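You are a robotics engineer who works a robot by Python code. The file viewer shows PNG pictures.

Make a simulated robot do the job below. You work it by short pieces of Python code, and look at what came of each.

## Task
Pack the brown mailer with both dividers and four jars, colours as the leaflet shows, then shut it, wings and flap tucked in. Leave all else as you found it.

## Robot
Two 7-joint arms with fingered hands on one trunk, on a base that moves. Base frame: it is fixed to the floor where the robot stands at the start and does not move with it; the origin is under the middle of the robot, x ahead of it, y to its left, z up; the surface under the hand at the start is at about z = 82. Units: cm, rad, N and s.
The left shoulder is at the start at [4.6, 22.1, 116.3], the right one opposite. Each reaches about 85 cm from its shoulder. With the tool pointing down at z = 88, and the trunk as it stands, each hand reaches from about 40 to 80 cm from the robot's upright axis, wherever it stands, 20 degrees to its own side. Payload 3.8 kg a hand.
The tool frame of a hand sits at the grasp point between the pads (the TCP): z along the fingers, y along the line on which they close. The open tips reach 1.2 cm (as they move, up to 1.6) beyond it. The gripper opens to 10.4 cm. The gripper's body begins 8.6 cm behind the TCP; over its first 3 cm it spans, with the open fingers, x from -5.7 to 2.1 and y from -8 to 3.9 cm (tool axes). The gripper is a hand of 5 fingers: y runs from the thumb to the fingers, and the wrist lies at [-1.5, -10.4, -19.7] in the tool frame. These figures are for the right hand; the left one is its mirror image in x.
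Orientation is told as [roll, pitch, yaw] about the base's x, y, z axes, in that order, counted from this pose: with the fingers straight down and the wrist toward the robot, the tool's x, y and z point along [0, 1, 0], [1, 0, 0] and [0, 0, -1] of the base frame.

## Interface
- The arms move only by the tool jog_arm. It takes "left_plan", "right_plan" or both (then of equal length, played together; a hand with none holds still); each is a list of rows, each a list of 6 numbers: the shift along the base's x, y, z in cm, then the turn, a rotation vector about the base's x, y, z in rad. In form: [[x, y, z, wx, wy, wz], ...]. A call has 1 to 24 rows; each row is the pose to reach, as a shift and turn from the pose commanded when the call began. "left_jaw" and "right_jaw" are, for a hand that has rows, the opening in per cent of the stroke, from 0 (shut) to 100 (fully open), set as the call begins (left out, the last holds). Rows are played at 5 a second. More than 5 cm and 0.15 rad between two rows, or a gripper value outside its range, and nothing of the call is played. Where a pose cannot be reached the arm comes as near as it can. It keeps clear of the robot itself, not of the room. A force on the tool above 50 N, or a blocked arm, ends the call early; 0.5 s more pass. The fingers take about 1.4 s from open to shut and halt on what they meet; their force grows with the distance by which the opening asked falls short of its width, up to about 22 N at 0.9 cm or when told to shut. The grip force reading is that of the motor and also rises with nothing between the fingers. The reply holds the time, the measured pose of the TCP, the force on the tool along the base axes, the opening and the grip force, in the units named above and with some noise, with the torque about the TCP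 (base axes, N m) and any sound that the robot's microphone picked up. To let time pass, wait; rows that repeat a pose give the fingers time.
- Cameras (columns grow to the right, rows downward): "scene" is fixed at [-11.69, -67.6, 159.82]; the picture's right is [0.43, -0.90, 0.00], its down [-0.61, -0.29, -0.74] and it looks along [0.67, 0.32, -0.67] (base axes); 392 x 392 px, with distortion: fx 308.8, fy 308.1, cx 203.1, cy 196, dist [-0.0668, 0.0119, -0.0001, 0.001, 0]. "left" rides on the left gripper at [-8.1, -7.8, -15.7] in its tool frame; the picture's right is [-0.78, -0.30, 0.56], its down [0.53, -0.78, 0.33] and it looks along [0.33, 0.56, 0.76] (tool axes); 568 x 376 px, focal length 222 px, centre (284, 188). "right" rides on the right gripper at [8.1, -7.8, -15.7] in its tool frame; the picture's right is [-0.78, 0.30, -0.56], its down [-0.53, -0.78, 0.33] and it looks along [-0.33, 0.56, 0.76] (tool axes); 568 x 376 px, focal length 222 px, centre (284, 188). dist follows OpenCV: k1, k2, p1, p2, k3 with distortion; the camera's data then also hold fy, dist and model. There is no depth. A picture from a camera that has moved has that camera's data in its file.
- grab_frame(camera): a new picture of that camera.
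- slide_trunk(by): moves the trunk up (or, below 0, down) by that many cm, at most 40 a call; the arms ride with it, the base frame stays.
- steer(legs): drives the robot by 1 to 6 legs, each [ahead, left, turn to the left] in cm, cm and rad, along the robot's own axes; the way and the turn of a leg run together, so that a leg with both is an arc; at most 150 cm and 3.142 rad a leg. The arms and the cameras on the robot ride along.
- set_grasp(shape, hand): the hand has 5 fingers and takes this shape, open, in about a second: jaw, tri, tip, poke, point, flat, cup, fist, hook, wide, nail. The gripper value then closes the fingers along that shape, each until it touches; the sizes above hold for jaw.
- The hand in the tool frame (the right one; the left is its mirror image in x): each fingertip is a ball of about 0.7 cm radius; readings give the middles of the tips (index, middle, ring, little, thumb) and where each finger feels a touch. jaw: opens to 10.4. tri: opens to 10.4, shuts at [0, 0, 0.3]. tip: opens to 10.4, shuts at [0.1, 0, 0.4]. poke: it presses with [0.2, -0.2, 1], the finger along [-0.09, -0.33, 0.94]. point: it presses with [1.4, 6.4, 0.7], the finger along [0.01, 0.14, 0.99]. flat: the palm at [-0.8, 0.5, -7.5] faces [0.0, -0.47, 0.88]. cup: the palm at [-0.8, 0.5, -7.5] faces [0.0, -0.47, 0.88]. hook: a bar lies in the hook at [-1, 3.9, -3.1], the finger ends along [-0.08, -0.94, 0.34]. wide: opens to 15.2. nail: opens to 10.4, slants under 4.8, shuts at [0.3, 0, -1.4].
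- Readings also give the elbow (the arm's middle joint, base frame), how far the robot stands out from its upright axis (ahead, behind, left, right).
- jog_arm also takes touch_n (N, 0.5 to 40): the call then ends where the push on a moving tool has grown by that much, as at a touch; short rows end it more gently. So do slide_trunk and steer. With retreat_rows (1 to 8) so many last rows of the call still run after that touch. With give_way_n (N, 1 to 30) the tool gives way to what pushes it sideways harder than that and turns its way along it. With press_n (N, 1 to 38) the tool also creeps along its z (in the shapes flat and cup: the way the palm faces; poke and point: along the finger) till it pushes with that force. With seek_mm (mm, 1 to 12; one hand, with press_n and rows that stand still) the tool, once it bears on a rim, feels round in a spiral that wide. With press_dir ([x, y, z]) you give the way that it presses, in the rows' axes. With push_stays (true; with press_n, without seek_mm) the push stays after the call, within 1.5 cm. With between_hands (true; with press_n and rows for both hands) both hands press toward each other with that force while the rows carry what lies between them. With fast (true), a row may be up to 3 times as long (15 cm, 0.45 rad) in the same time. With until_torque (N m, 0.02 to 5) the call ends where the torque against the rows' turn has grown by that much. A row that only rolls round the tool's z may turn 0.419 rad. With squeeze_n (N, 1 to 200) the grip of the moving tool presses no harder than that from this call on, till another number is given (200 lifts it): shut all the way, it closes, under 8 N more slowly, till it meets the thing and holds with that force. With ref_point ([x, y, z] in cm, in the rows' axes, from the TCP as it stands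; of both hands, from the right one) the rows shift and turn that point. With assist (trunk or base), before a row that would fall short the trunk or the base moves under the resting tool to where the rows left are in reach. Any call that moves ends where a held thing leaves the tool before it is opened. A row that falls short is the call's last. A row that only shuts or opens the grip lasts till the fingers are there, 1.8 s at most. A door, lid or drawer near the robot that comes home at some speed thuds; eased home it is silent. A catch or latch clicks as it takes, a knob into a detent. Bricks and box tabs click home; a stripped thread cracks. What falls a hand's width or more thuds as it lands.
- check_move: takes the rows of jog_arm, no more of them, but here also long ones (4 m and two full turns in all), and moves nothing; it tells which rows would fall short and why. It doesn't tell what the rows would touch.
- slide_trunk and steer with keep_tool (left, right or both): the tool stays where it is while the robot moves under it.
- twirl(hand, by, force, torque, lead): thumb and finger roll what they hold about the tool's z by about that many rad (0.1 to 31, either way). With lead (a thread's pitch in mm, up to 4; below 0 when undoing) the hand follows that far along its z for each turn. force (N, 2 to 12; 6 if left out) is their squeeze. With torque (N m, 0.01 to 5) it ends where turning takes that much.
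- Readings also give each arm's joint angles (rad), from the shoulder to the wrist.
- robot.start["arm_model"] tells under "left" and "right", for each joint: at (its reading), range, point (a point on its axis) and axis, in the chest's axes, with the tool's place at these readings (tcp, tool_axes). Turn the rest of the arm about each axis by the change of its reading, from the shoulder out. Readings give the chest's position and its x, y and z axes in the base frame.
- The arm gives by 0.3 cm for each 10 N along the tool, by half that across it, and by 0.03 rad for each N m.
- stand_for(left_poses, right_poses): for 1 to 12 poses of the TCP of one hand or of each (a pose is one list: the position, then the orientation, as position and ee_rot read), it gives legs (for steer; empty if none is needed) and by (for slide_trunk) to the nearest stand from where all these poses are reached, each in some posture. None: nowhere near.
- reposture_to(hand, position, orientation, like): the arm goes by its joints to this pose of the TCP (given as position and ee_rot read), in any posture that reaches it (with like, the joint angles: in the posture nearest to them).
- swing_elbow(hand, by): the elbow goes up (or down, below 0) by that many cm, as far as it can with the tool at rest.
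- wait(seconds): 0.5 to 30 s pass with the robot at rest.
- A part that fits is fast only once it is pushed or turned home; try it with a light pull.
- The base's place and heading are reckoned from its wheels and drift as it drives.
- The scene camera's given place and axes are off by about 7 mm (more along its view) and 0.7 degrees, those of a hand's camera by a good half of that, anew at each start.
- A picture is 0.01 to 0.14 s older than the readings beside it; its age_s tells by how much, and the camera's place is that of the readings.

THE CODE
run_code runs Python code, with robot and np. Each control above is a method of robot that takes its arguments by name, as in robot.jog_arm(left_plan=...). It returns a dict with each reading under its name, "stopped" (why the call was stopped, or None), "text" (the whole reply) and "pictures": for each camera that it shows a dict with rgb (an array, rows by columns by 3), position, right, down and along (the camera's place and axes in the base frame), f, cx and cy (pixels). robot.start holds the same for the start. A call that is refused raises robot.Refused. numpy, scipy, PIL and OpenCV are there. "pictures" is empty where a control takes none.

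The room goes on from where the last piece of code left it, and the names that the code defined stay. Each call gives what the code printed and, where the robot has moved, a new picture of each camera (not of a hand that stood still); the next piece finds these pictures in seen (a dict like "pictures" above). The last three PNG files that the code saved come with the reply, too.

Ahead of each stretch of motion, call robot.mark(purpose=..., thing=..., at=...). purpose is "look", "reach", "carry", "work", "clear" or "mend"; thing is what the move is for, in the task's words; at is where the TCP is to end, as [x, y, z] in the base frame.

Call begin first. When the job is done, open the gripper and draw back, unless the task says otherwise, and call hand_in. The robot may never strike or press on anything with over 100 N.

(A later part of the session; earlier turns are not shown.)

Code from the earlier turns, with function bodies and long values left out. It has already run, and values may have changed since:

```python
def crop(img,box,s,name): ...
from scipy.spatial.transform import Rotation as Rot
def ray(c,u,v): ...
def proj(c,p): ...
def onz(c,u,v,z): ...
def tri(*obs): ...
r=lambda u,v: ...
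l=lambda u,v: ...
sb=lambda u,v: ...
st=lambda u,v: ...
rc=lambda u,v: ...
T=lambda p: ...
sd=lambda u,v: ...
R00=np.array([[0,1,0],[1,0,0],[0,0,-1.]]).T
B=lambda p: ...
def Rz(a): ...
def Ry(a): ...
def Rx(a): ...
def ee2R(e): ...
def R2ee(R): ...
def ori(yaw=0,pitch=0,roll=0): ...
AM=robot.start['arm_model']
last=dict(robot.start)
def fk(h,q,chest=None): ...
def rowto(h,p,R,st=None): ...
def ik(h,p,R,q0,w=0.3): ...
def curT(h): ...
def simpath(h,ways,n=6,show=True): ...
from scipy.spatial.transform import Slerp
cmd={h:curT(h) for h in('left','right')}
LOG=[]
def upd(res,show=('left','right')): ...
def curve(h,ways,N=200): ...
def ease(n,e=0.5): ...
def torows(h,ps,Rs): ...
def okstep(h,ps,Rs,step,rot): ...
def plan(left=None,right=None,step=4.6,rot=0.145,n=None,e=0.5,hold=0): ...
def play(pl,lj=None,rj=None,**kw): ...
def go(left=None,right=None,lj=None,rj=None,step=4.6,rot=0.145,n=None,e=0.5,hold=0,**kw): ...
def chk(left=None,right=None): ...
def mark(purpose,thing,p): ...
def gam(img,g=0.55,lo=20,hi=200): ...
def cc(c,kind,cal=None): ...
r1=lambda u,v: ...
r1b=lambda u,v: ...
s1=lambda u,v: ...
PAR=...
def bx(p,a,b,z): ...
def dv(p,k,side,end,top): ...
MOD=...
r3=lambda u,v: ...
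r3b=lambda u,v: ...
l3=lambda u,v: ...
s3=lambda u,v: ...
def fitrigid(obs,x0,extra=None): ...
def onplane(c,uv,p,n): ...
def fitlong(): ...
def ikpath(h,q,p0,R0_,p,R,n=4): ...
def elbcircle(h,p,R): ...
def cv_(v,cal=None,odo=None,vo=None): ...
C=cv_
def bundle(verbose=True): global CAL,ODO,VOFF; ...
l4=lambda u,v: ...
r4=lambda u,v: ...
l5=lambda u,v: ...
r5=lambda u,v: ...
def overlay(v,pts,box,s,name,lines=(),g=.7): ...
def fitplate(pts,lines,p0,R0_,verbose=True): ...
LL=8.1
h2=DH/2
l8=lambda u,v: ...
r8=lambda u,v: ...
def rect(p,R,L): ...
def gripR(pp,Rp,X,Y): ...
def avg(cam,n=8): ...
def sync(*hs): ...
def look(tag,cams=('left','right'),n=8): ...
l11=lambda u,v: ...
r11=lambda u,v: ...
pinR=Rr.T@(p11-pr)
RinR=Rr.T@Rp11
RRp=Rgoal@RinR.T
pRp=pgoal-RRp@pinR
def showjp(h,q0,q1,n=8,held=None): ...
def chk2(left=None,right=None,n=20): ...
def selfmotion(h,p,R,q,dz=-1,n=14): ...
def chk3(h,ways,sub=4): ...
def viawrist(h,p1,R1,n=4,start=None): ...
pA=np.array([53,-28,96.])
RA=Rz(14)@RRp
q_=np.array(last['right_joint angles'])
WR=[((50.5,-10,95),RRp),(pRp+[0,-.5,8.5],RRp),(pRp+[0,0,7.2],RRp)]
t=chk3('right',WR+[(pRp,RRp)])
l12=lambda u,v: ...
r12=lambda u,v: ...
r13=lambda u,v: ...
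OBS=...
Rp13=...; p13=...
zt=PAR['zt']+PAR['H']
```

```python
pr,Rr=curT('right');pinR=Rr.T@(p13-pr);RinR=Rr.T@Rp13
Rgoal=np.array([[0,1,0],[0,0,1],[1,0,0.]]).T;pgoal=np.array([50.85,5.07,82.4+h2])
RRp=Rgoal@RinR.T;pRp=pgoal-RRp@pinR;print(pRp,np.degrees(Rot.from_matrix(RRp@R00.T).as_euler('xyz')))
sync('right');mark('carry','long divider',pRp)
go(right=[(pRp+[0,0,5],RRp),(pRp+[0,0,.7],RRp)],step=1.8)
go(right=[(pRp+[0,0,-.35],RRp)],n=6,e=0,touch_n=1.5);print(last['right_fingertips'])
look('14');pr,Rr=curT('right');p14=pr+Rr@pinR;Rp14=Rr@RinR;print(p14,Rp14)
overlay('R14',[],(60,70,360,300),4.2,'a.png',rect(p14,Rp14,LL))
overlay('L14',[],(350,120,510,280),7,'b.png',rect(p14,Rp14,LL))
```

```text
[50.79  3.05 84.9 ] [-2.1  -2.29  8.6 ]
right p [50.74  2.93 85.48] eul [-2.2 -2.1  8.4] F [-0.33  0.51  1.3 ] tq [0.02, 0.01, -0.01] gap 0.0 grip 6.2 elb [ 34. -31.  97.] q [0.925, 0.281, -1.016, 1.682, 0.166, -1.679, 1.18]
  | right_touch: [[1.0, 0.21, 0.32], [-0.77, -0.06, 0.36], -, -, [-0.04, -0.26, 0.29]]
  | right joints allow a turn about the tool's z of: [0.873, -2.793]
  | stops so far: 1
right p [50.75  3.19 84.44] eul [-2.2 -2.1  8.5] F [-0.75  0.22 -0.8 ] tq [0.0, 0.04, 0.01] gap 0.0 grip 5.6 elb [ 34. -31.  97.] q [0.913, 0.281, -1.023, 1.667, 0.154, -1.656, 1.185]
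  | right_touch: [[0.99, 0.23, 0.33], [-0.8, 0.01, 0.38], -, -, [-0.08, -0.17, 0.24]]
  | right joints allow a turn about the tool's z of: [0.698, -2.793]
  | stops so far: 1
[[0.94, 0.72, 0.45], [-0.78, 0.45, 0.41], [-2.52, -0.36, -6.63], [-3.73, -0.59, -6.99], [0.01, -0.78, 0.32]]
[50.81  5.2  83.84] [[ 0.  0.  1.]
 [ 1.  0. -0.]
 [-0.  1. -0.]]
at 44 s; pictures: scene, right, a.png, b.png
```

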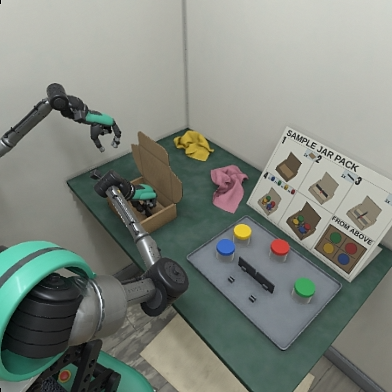

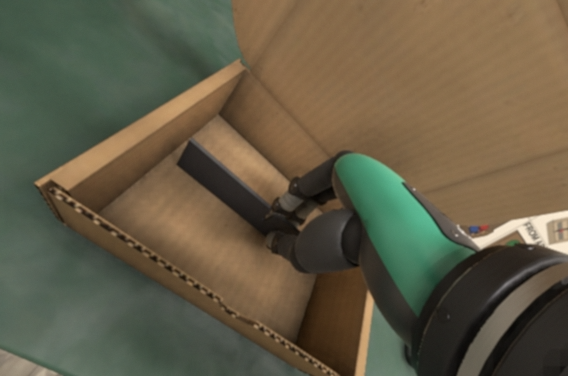

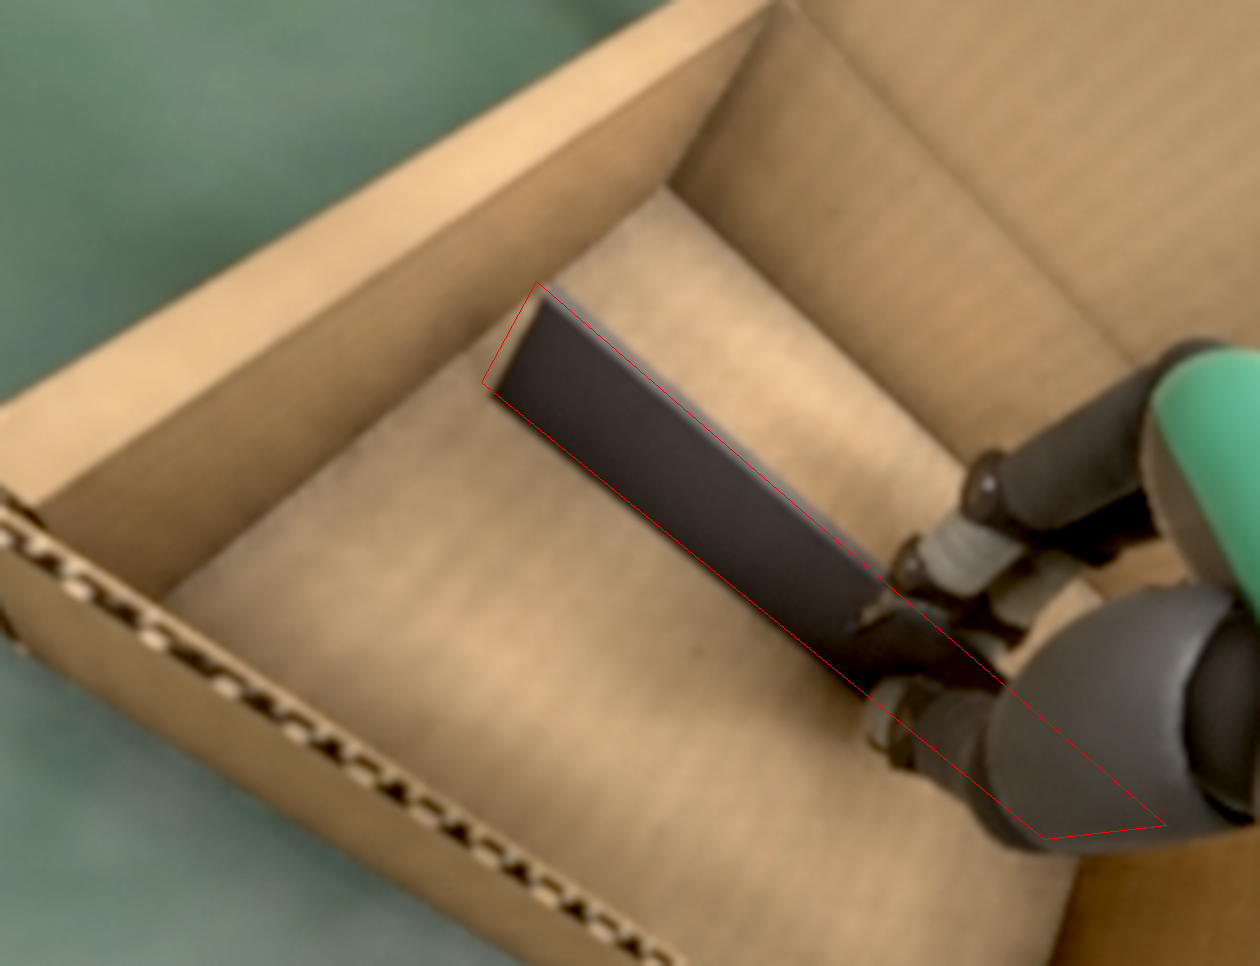

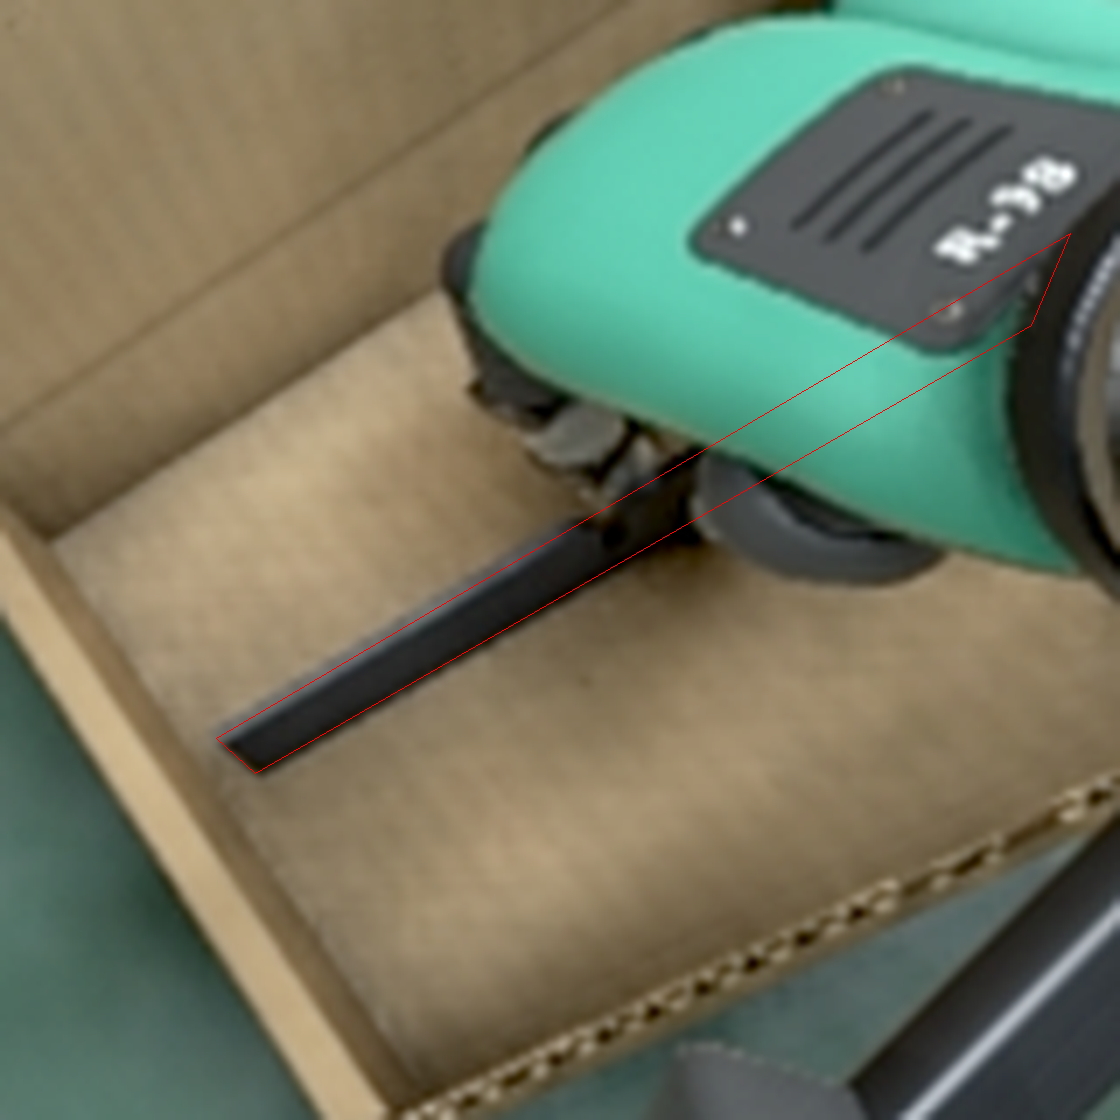

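```python
overlay('R14',[],(165,130,300,250),9,'a.png',g=.5)
overlay('L14',[],(372,175,462,240),13,'b.png',g=.5)
```

```text
at 44 s; pictures: a.png, b.png
```

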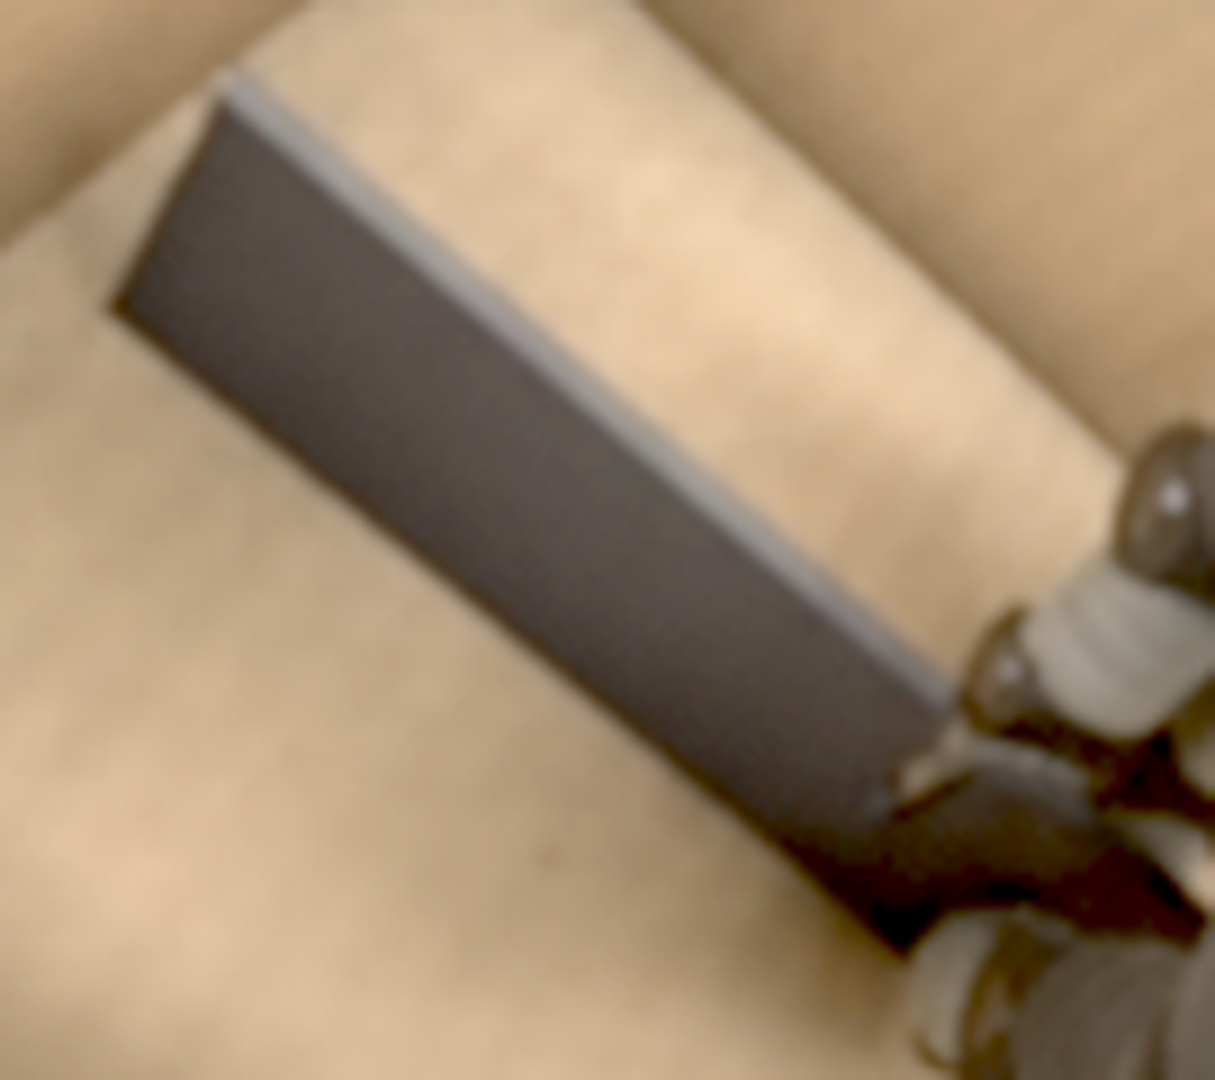

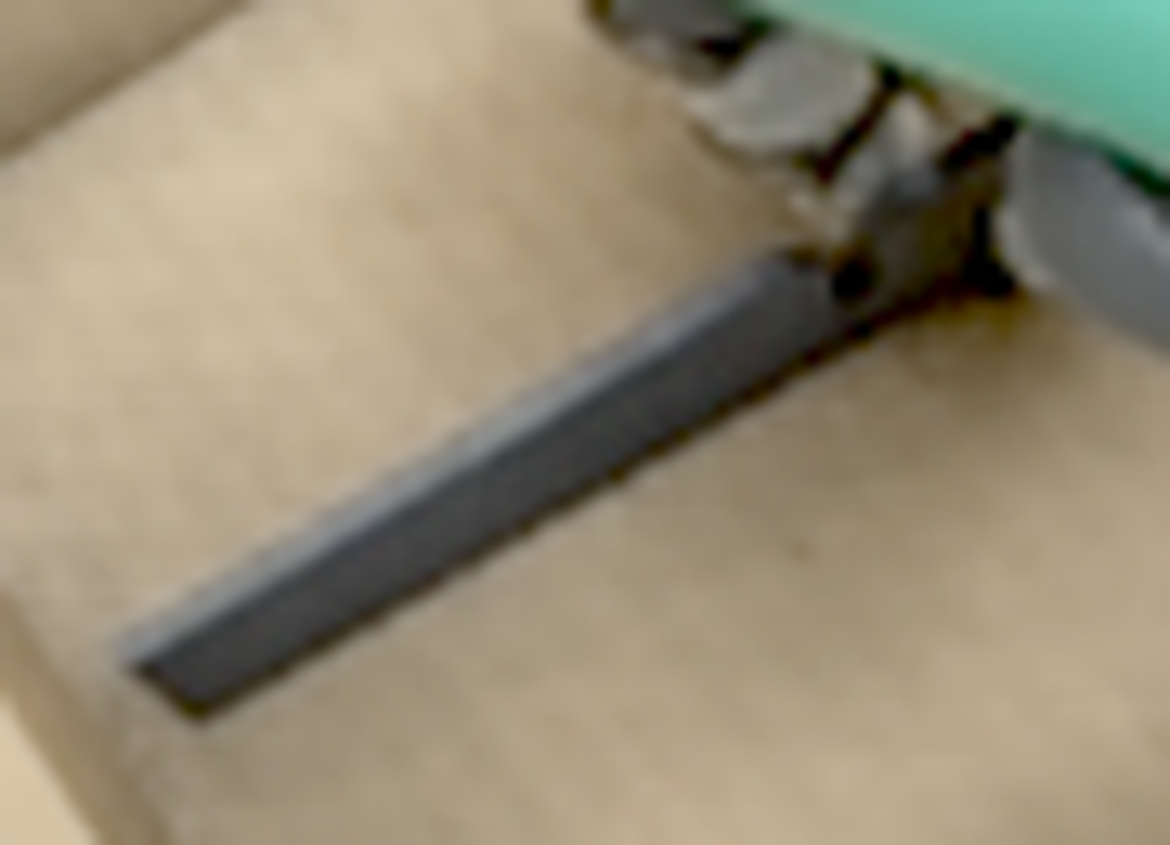

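```python
r14=lambda u,v:(165+u/9,130+v/9);l14=lambda u,v:(372+u/13,175+v/13)
print('spot',tri((C('R14'),r14(552,856)),(C('L14'),l14(798,547))),onz(C('R14'),*r14(552,856),82.1))
print('a',tri((C('R14'),r14(218,98)),(C('L14'),l14(126,667))),'b',tri((C('R14'),r14(106,308)),(C('L14'),l14(200,724))))
p14,Rp14=fitplate([('R14',(LL,h2,-.15),r14(218,98)),('L14',(LL,h2,-.15),l14(126,667)),('R14',(LL,-h2,-.15),r14(106,308)),('L14',(LL,-h2,-.15),l14(200,724)),('R14',(LL,h2,.15),r14(237,68)),('L14',(LL,h2,.15),l14(110,647))],
 [('R14',(LL,-h2,-.15),(-LL,-h2,-.15),r14(760,835)),('R14',(LL,h2,-.15),(-LL,h2,-.15),r14(935,715)),('R14',(LL,h2,.15),(-LL,h2,.15),r14(950,685)),('L14',(LL,-h2,-.15),(-LL,-h2,-.15),l14(860,342)),('L14',(LL,h2,.15),(-LL,h2,.15),l14(755,255)),('L14',(LL,h2,-.15),(-LL,h2,-.15),l14(750,292))],p14,Rp14)
print(p14,Rp14.round(3)*57.3)
print(last['right_force'],last['right_wrist_torque'],[ (x.get('right_force'),x.get('right_wrist_torque')) for x in LOG[-3:]])
```

```text
spot (array([49.08,  6.92, 82.26]), array([0.15, 0.15])) [49.09  6.75 82.1 ]
a (array([50.73, 13.18, 85.58]), array([0.11, 0.11])) b (array([50.81, 13.12, 81.64]), array([0.1, 0.1]))
res [-0.8 -0.6  0.6 -1.  -0.4 -0.4  0.7 -0.8 -0.1  0.4  0.6 -1.3 -0.1  0.3 -0.1 -0.  -0.  -0.1] sd [0.05 0.02 0.09 0.52 0.47 0.35]
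[50.86  5.01 83.81] [[ 0.63 -0.34 57.3 ]
 [57.3   1.32 -0.57]
 [-1.32 57.3   0.34]]
[-0.6, 0.5, -0.8] [0.0, 0.04, 0.01] [([0.3, -0.1, -0.1], [-0.02, 0.02, 0.02]), ([-0.1, 0.6, 1.3], [0.02, 0.01, -0.01]), ([-0.6, 0.5, -0.8], [0.0, 0.04, 0.01])]
at 44 s; pictures: none, as the robot has not moved
```

```python
p0,R0_=cmd['right']
go(right=[(p0+[0,-.05,-.75],R0_)],n=7,e=0,touch_n=1.5);print(last['right_fingertips'])
look('15',('right',));overlay('R15',[],(165,130,300,250),9,'a.png',g=.5)
```

```text
right p [50.7   3.04 84.33] eul [-2.2 -2.2  8.5] F [0.38 0.38 1.  ] tq [0.03, 0.01, -0.01] gap 0.0 grip 5.5 elb [ 34. -31.  97.] q [0.909, 0.281, -1.025, 1.667, 0.152, -1.653, 1.187]
  | right_touch: [[0.97, 0.14, 0.28], [-0.75, -0.02, 0.37], -, -, [-0.21, -0.2, 0.32]]
  | right joints allow a turn about the tool's z of: [0.698, -2.793]
  | stops so far: 1
  | stopped in row 4 (right hand): the force on the tool changed by as much as was asked; the commanded pose now lies on the row's line, as far along as the tool got
STOPPED stopped in row 4 (right hand): the force on the tool changed by as much as was asked; the commanded pose now lies on the row's line, as far along as the tool got
[[0.94, 0.72, 0.45], [-0.78, 0.45, 0.41], [-2.52, -0.36, -6.63], [-3.73, -0.59, -6.99], [0.01, -0.78, 0.32]]
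at 45 s; pictures: scene, a.png
```

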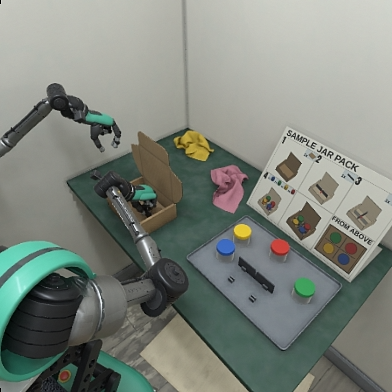

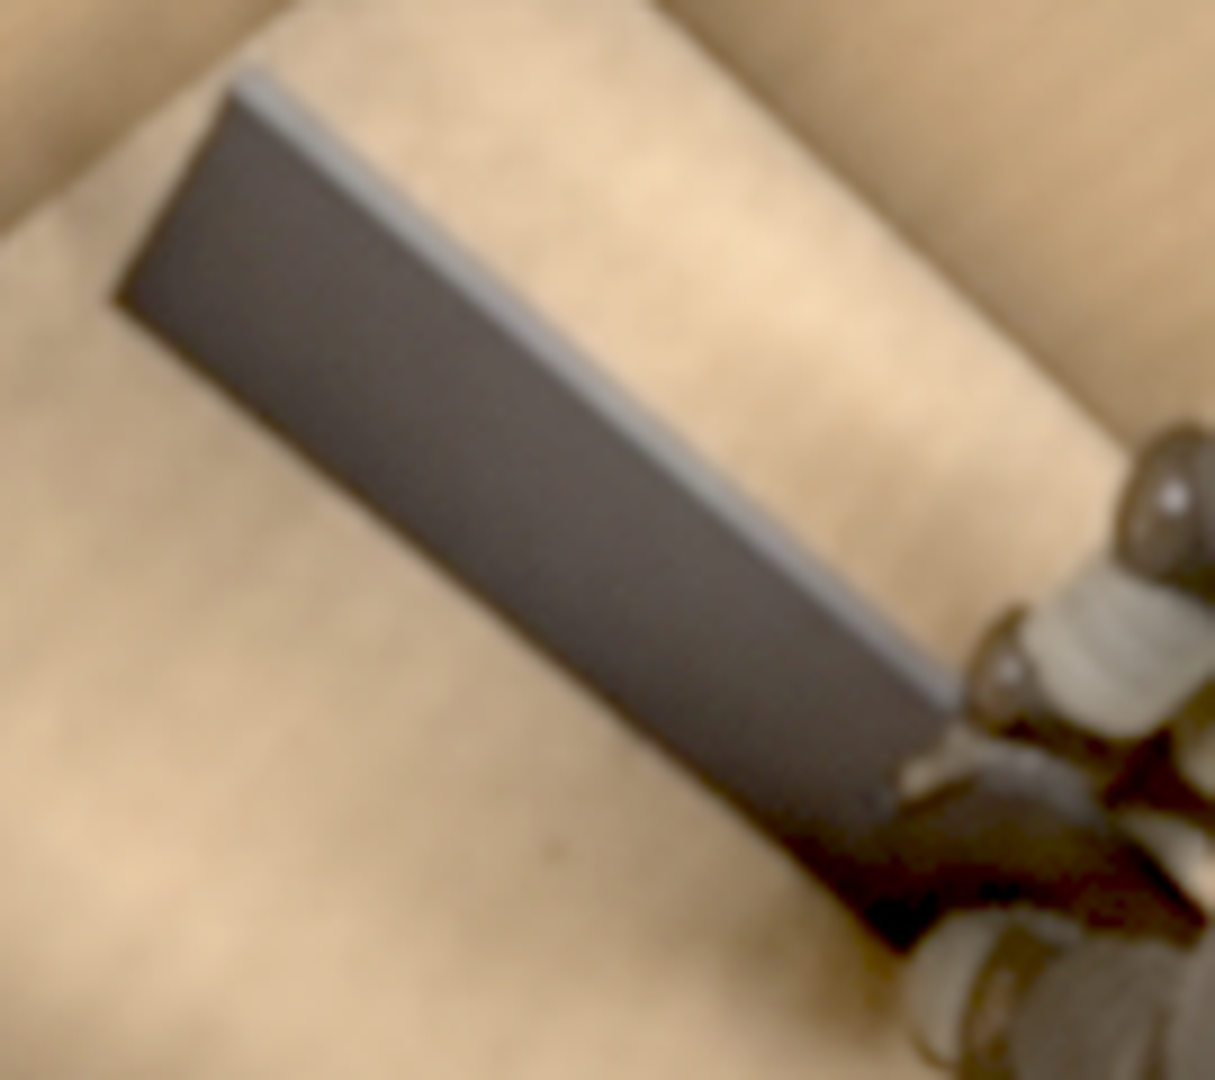

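```python
p0,R0_=cmd['right'];mark('clear','long divider',p0+[0,0,7])
go(right=[(p0,R0_)],n=1,rj=20)
go(right=[(p0+[0,0,7.5],R0_)],step=2.2,e=.8);print(last['right_fingertips'])
look('16')
overlay('R16',[],(60,100,360,330),4.2,'a.png',g=.6)
overlay('L16',[],(350,90,568,280),5.5,'b.png',g=.6)
```

```text
right p [50.71  3.04 84.29] eul [-2.2 -2.2  8.6] F [-0.76  0.76 -0.3 ] tq [-0.02, -0.01, 0.02] gap 1.88 grip 0.1 elb [ 34. -31.  97.] q [0.909, 0.281, -1.025, 1.665, 0.152, -1.653, 1.187]
  | left_mean force: [0.19, 0.03, -0.09]
  | right_mean force: [0.05, -0.03, 0.56]
  | right joints allow a turn about the tool's z of: [0.698, -2.793]
  | stops so far: 1
right p [50.78  2.98 91.86] eul [-2.2 -2.   8.6] F [-0.87 -0.26 -0.2 ] tq [0.01, 0.03, -0.06] gap 1.88 grip 0.0 elb [ 36. -30.  99.] q [1.002, 0.251, -0.942, 1.735, 0.211, -1.812, 1.115]
  | right joints allow a turn about the tool's z of: [0.349, -2.967]
  | stops so far: 1
[[0.88, 1.78, 0.41], [-0.74, 1.66, 0.41], [-2.59, -0.58, -5.6], [-3.67, -0.82, -6.13], [0.0, -1.78, 0.27]]
at 49 s; pictures: scene, right, a.png, b.png
```

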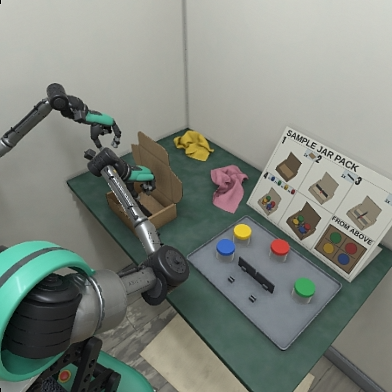

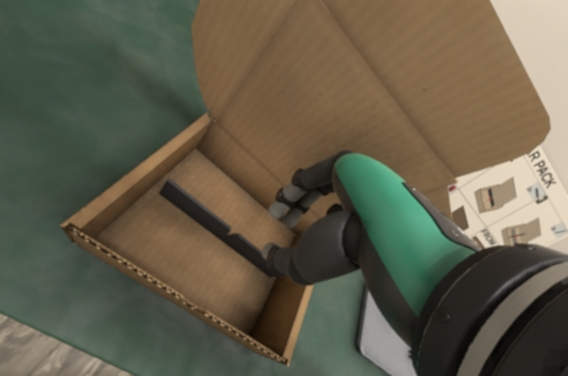

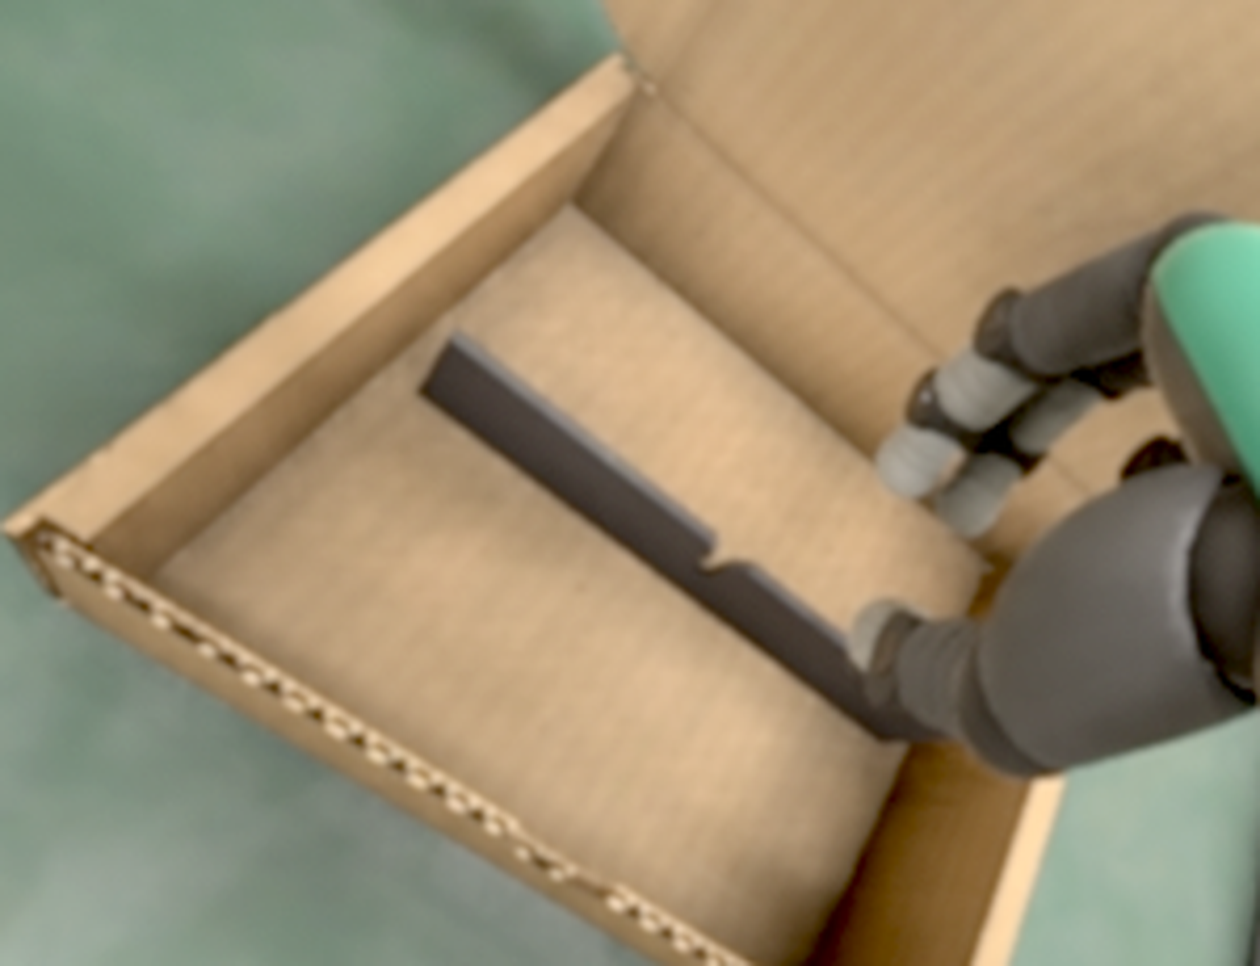

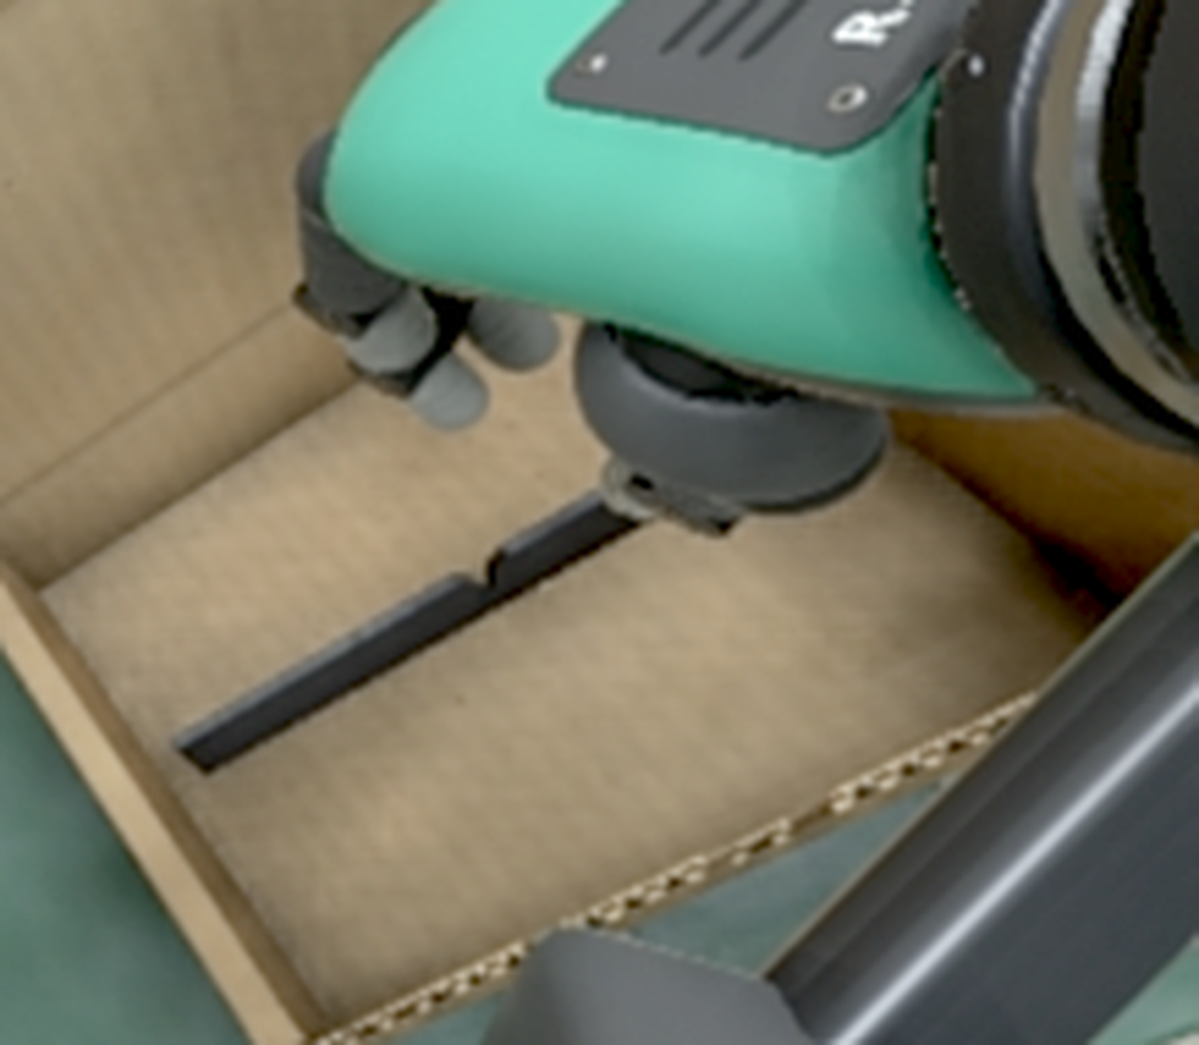

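```python
def ikpath(h,q,p0,R0_,ways,n=6,wr=False):
    tr=0;emax=0;ev=-99;mj6=9;lo,hi=np.array(AM[h]['range']).T;mg=9;ez=999
    for p,R in ways:
        p=np.array(p,float);seq=viawrist(h,p,R,n,(p0,R0_)) if wr else [(p0+(p-p0)*t,Slerp([0,1],Rot.from_matrix([R0_,R]))(t).as_matrix()) for t in np.arange(1,n+1)/n]
        for a,b in seq:
            q2,err=ik(h,a,b,q);tr+=np.abs(q2-q).sum();q=q2;emax=max(emax,err);e=T(fk(h,q)[2][3]);ev=max(ev,e[1]);ez=min(ez,e[2]);mj6=min(mj6,abs(q[5]));mg=min(mg,(q-lo).min(),(hi-q).min())
        p0,R0_=p,R
    return q,dict(err=round(emax,2),tr=round(tr,1),ev=round(ev),ez=round(ez),j6=round(mj6,2),mg=round(mg,2))
pS=np.array([59.85,-40.6,84.6])
qS,inf=ikpath('right',np.array(last['right_joint angles']),*curT('right'),[((52,-15,95),ori(3)),(pS+[0,0,8],ori(0)),(pS,ori(0)),(pS+[0,0,8],ori(0))]);print(qS,inf)
pIns=np.array([47.85,5.07,84.6])
for rl,tw,yw in[(70,0,0),(70,30,0),(70,0,15),(70,30,15),(55,0,10),(55,30,10),(55,60,10),(85,30,10)]:
    RR=Rz(yw)@Rx(rl)@ori(tw);pR=np.array([47,-4,101.])
    RL=np.array([-RR[:,0],RR[:,1],-RR[:,2]]).T;pL=pR+4.8*RR[:,0]+.9*RR[:,2]
    a=ikpath('right',qS,pS+[0,0,8],ori(0),[(pR,RR)]);b=ikpath('left',np.array(last['left_joint angles']),*curT('left'),[(pL-7*RL[:,2],RL),(pL,RL)],n=5,wr=True)
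    c=ikpath('left',b[0],pL,RL,[(pIns+[0,0,8],ori(-90)),(pIns,ori(-90))],n=5)
    print(rl,tw,yw,'\n R',*a,'\n L',*b,'\n L2',*c)
```

```text
[-0.08  1.03  0.4   2.03  0.78 -1.39  0.59] {'err': np.float64(0.0), 'tr': np.float64(6.9), 'ev': -32, 'ez': 99, 'j6': np.float64(1.21), 'mg': np.float64(0.13)}
70 0 0 
 R [ 0.04  0.28 -0.11  2.39  0.5  -0.96  1.24] {'err': np.float64(0.0), 'tr': np.float64(3.3), 'ev': -41, 'ez': 88, 'j6': np.float64(0.96), 'mg': np.float64(0.11)} 
 L [ 0.41  0.04 -0.23  1.63  1.8  -1.    0.44] {'err': np.float64(0.0), 'tr': np.float64(4.4), 'ev': 27, 'ez': 89, 'j6': np.float64(1.0), 'mg': np.float64(0.44)} 
 L2 [ 1.06  0.17 -0.76  1.07  1.33 -1.62 -1.34] {'err': np.float64(0.01), 'tr': np.float64(6.2), 'ev': 19, 'ez': 93, 'j6': np.float64(1.35), 'mg': np.float64(0.22)}
70 30 0 
 R [-0.02  0.37 -0.08  2.28  0.97 -0.54  0.45] {'err': np.float64(0.0), 'tr': np.float64(3.0), 'ev': -44, 'ez': 89, 'j6': np.float64(0.54), 'mg': np.float64(0.16)} 
 L [ 0.33 -0.11 -0.14  1.54  2.06 -1.12 -0.28] {'err': np.float64(0.0), 'tr': np.float64(5.6), 'ev': 26, 'ez': 89, 'j6': np.float64(1.01), 'mg': np.float64(0.29)} 
 L2 [ 1.06  0.16 -0.76  1.07  1.33 -1.62 -1.34] {'err': np.float64(0.0), 'tr': np.float64(5.3), 'ev': 19, 'ez': 92, 'j6': np.float64(1.4), 'mg': np.float64(0.24)}
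70 0 15 
 R [ 0.15  0.39 -0.04  2.25  0.97 -0.98  0.95] {'err': np.float64(0.0), 'tr': np.float64(2.7), 'ev': -43, 'ez': 89, 'j6': np.float64(0.98), 'mg': np.float64(0.25)} 
 L [ 0.23  0.03 -0.25  1.86  1.62 -0.73  0.49] {'err': np.float64(0.0), 'tr': np.float64(5.0), 'ev': 27, 'ez': 87, 'j6': np.float64(0.73), 'mg': np.float64(0.43)} 
 L2 [ 1.06  0.16 -0.76  1.07  1.33 -1.62 -1.34] {'err': np.float64(0.01), 'tr': np.float64(6.6), 'ev': 19, 'ez': 90, 'j6': np.float64(1.14), 'mg': np.float64(0.26)}
70 30 15 
 R [ 0.11  0.32  0.01  2.1   1.44 -0.83  0.06] {'err': np.float64(0.0), 'tr': np.float64(3.4), 'ev': -42, 'ez': 89, 'j6': np.float64(0.83), 'mg': np.float64(0.28)} 
 L [ 0.14 -0.17 -0.16  1.74  1.99 -0.91 -0.41] {'err': np.float64(0.0), 'tr': np.float64(6.1), 'ev': 27, 'ez': 87, 'j6': np.float64(0.8), 'mg': np.float64(0.23)} 
 L2 [ 1.07  0.17 -0.77  1.07  1.33 -1.62 -1.34] {'err': np.float64(0.0), 'tr': np.float64(5.4), 'ev': 19, 'ez': 89, 'j6': np.float64(1.19), 'mg': np.float64(0.27)}
55 0 10 
 R [ 0.29  0.49 -0.17  2.33  0.69 -1.19  1.19] {'err': np.float64(0.0), 'tr': np.float64(3.0), 'ev': -44, 'ez': 91, 'j6': np.float64(1.19), 'mg': np.float64(0.18)} 
 L [ 0.22 -0.12 -0.17  1.68  1.91 -0.88  0.29] {'err': np.float64(0.0), 'tr': np.float64(5.5), 'ev': 26, 'ez': 88, 'j6': np.float64(0.88), 'mg': np.float64(0.28)} 
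 L2 [ 1.06  0.16 -0.75  1.07  1.31 -1.63 -1.35] {'err': np.float64(0.01), 'tr': np.float64(6.9), 'ev': 19, 'ez': 91, 'j6': np.float64(1.3), 'mg': np.float64(0.21)}
55 30 10 
 R [ 0.18  0.51 -0.09  2.24  1.06 -0.85  0.45] {'err': np.float64(0.0), 'tr': np.float64(2.6), 'ev': -46, 'ez': 91, 'j6': np.float64(0.85), 'mg': np.float64(0.22)} 
 L [ 0.17 -0.3  -0.08  1.55  2.16 -1.08 -0.45] {'err': np.float64(0.0), 'tr': np.float64(6.9), 'ev': 26, 'ez': 88, 'j6': np.float64(0.82), 'mg': np.float64(0.1)} 
 L2 [ 1.06  0.16 -0.74  1.07  1.31 -1.63 -1.35] {'err': np.float64(0.0), 'tr': np.float64(5.7), 'ev': 19, 'ez': 90, 'j6': np.float64(1.36), 'mg': np.float64(0.24)}
55 60 10 
 R [ 0.23  0.43 -0.03  2.05  1.58 -0.92 -0.44] {'err': np.float64(0.0), 'tr': np.float64(4.3), 'ev': -43, 'ez': 90, 'j6': np.float64(0.9), 'mg': np.float64(0.27)} 
 L [ 0.27 -0.38 -0.01  1.28  2.36 -1.42 -1.08] {'err': np.float64(0.01), 'tr': np.float64(8.2), 'ev': 26, 'ez': 89, 'j6': np.float64(0.76), 'mg': np.float64(0.02)} 
 L2 [ 1.05  0.15 -0.73  1.07  1.3  -1.64 -1.35] {'err': np.float64(0.0), 'tr': np.float64(4.4), 'ev': 19, 'ez': 90, 'j6': np.float64(1.54), 'mg': np.float64(0.24)}
85 30 10 
 R [ 0.    0.08  0.07  2.06  1.61 -0.77 -0.18] {'err': np.float64(0.0), 'tr': np.float64(4.2), 'ev': -37, 'ez': 87, 'j6': np.float64(0.77), 'mg': np.float64(0.27)} 
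 L [ 0.27  0.02 -0.23  1.8   1.83 -0.89 -0.2 ] {'err': np.float64(0.0), 'tr': np.float64(5.0), 'ev': 27, 'ez': 88, 'j6': np.float64(0.89), 'mg': np.float64(0.42)} 
 L2 [ 1.08  0.18 -0.79  1.07  1.36 -1.61 -1.34] {'err': np.float64(0.0), 'tr': np.float64(5.2), 'ev': 20, 'ez': 90, 'j6': np.float64(1.18), 'mg': np.float64(0.29)}
at 49 s; pictures: none, as the robot has not moved
```

```python
sync('right');mark('reach','short divider',pS)
go(right=[((51,-5,93.5),ori(7)),((53,-19,94.5),ori(3)),((59,-37.5,92.5),ori(0)),(pS+[0,0,4.2],ori(0))],rj=24,step=4.6,e=.6)
look('17',('right',))
def drect(k): 
    c=[MOD[k+'m'+e+t](PAR) for e,t in('Lt','Rt','Rb','Lb')];return [(c[i],c[(i+1)%4]) for i in range(4)]
overlay('R17',[MOD['smCt'](PAR)],(100,130,340,310),5,'a.png',drect('s'),g=.6)
```

```text
right p [ 59.91 -40.72  88.54] eul [-0.1  0.   0.1] F [ 1.36 -0.4  -0.2 ] tq [-0.03, 0.02, 0.01] gap 2.19 grip 0.1 elb [ 22. -60. 104.] q [-0.225, 1.121, 0.372, 2.002, 0.784, -1.213, 0.679]
  | right joints allow a turn about the tool's z of: [2.269, -3.316]
  | stops so far: 1
at 53 s; pictures: scene, right, a.png
```

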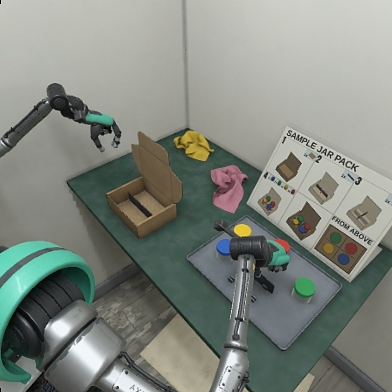

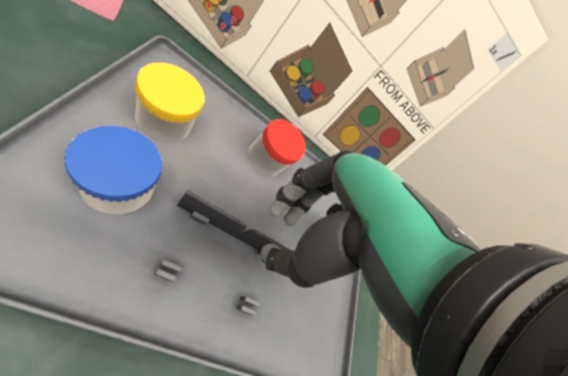

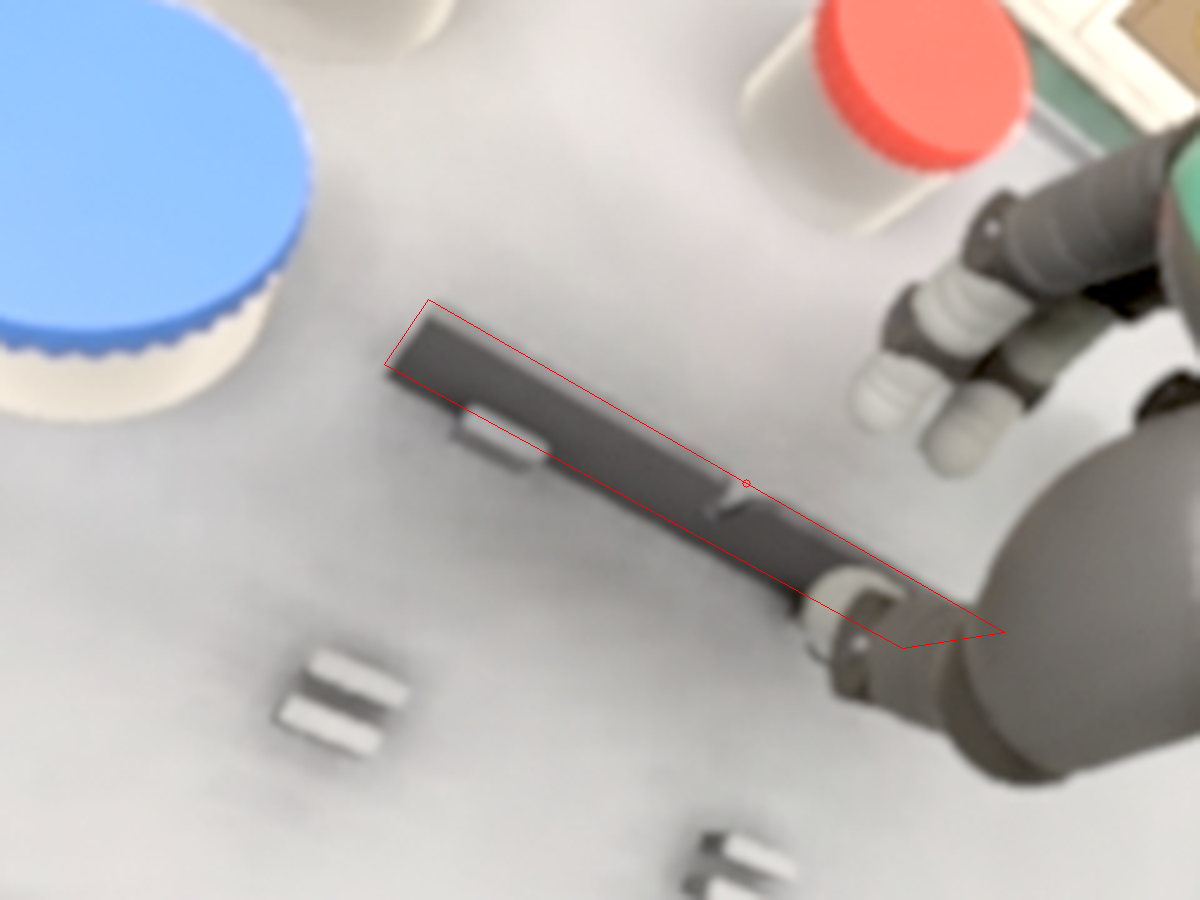

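```python
sync('right');pS=np.array([59.82,-40.6,84.5])
go(right=[(pS,ori(0))],step=1.8)
go(right=[cmd['right']],rj=0,n=1,squeeze_n=6);print(last['right_fingertips'])
look('18',('right',),4)
mark('carry','short divider',(47,-4,101))
go(right=[(pS+[0,0,4.5],ori(0))],step=1.6,e=.7);print(last['right_fingertips'])
look('19',('right',))
overlay('R18',[],(140,130,340,300),5,'a.png',g=.6);overlay('R19',[],(140,130,340,300),5,'b.png',g=.6)
```

```text
right p [ 59.61 -40.56  84.69] eul [-0.1  0.   0.2] F [ 0.81  0.13 -0.3 ] tq [0.0, 0.0, -0.05] gap 2.19 grip 0.1 elb [ 22. -59. 103.] q [-0.241, 1.096, 0.291, 1.972, 0.716, -1.127, 0.707]
  | right joints allow a turn about the tool's z of: [1.222, -3.316]
  | stops so far: 1
right p [ 59.63 -40.58  84.7 ] eul [-0.1  0.   0.1] F [-0.18 -0.08 -0.1 ] tq [-0.02, 0.01, -0.02] gap 0.0 grip 5.8 elb [ 22. -59. 103.] q [-0.241, 1.094, 0.291, 1.972, 0.716, -1.127, 0.707]
  | left_mean force: [0.06, 0.02, 0.14]
  | right_mean force: [0.27, 0.07, 0.15]
  | right_touch: [[0.91, 0.23, 0.46], [-0.78, 0.23, 0.41], -, -, [0.01, -0.12, 0.34]]
  | right joints allow a turn about the tool's z of: [1.222, -3.316]
  | stops so far: 1
[[0.98, 0.72, 0.39], [-0.79, 0.66, 0.49], [-2.46, -0.77, -6.06], [-3.54, -0.72, -6.64], [-0.01, -0.6, 0.35]]
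right p [ 59.74 -40.49  89.21] eul [-0.1  0.   0.1] F [0.14 0.17 0.1 ] tq [-0.01, 0.03, 0.0] gap 0.0 grip 6.4 elb [ 22. -59. 105.] q [-0.229, 1.124, 0.386, 2.016, 0.789, -1.229, 0.684]
  | right_touch: [[0.91, 0.17, 0.41], [-0.78, 0.19, 0.4], -, -, [0.04, -0.09, 0.38]]
  | right joints allow a turn about the tool's z of: [2.269, -3.491]
  | stops so far: 1
[[0.98, 0.72, 0.39], [-0.79, 0.66, 0.49], [-2.47, -0.46, -6.61], [-3.81, -0.51, -7.03], [0.05, -0.69, 0.27]]
at 56 s; pictures: scene, right, a.png, b.png
```

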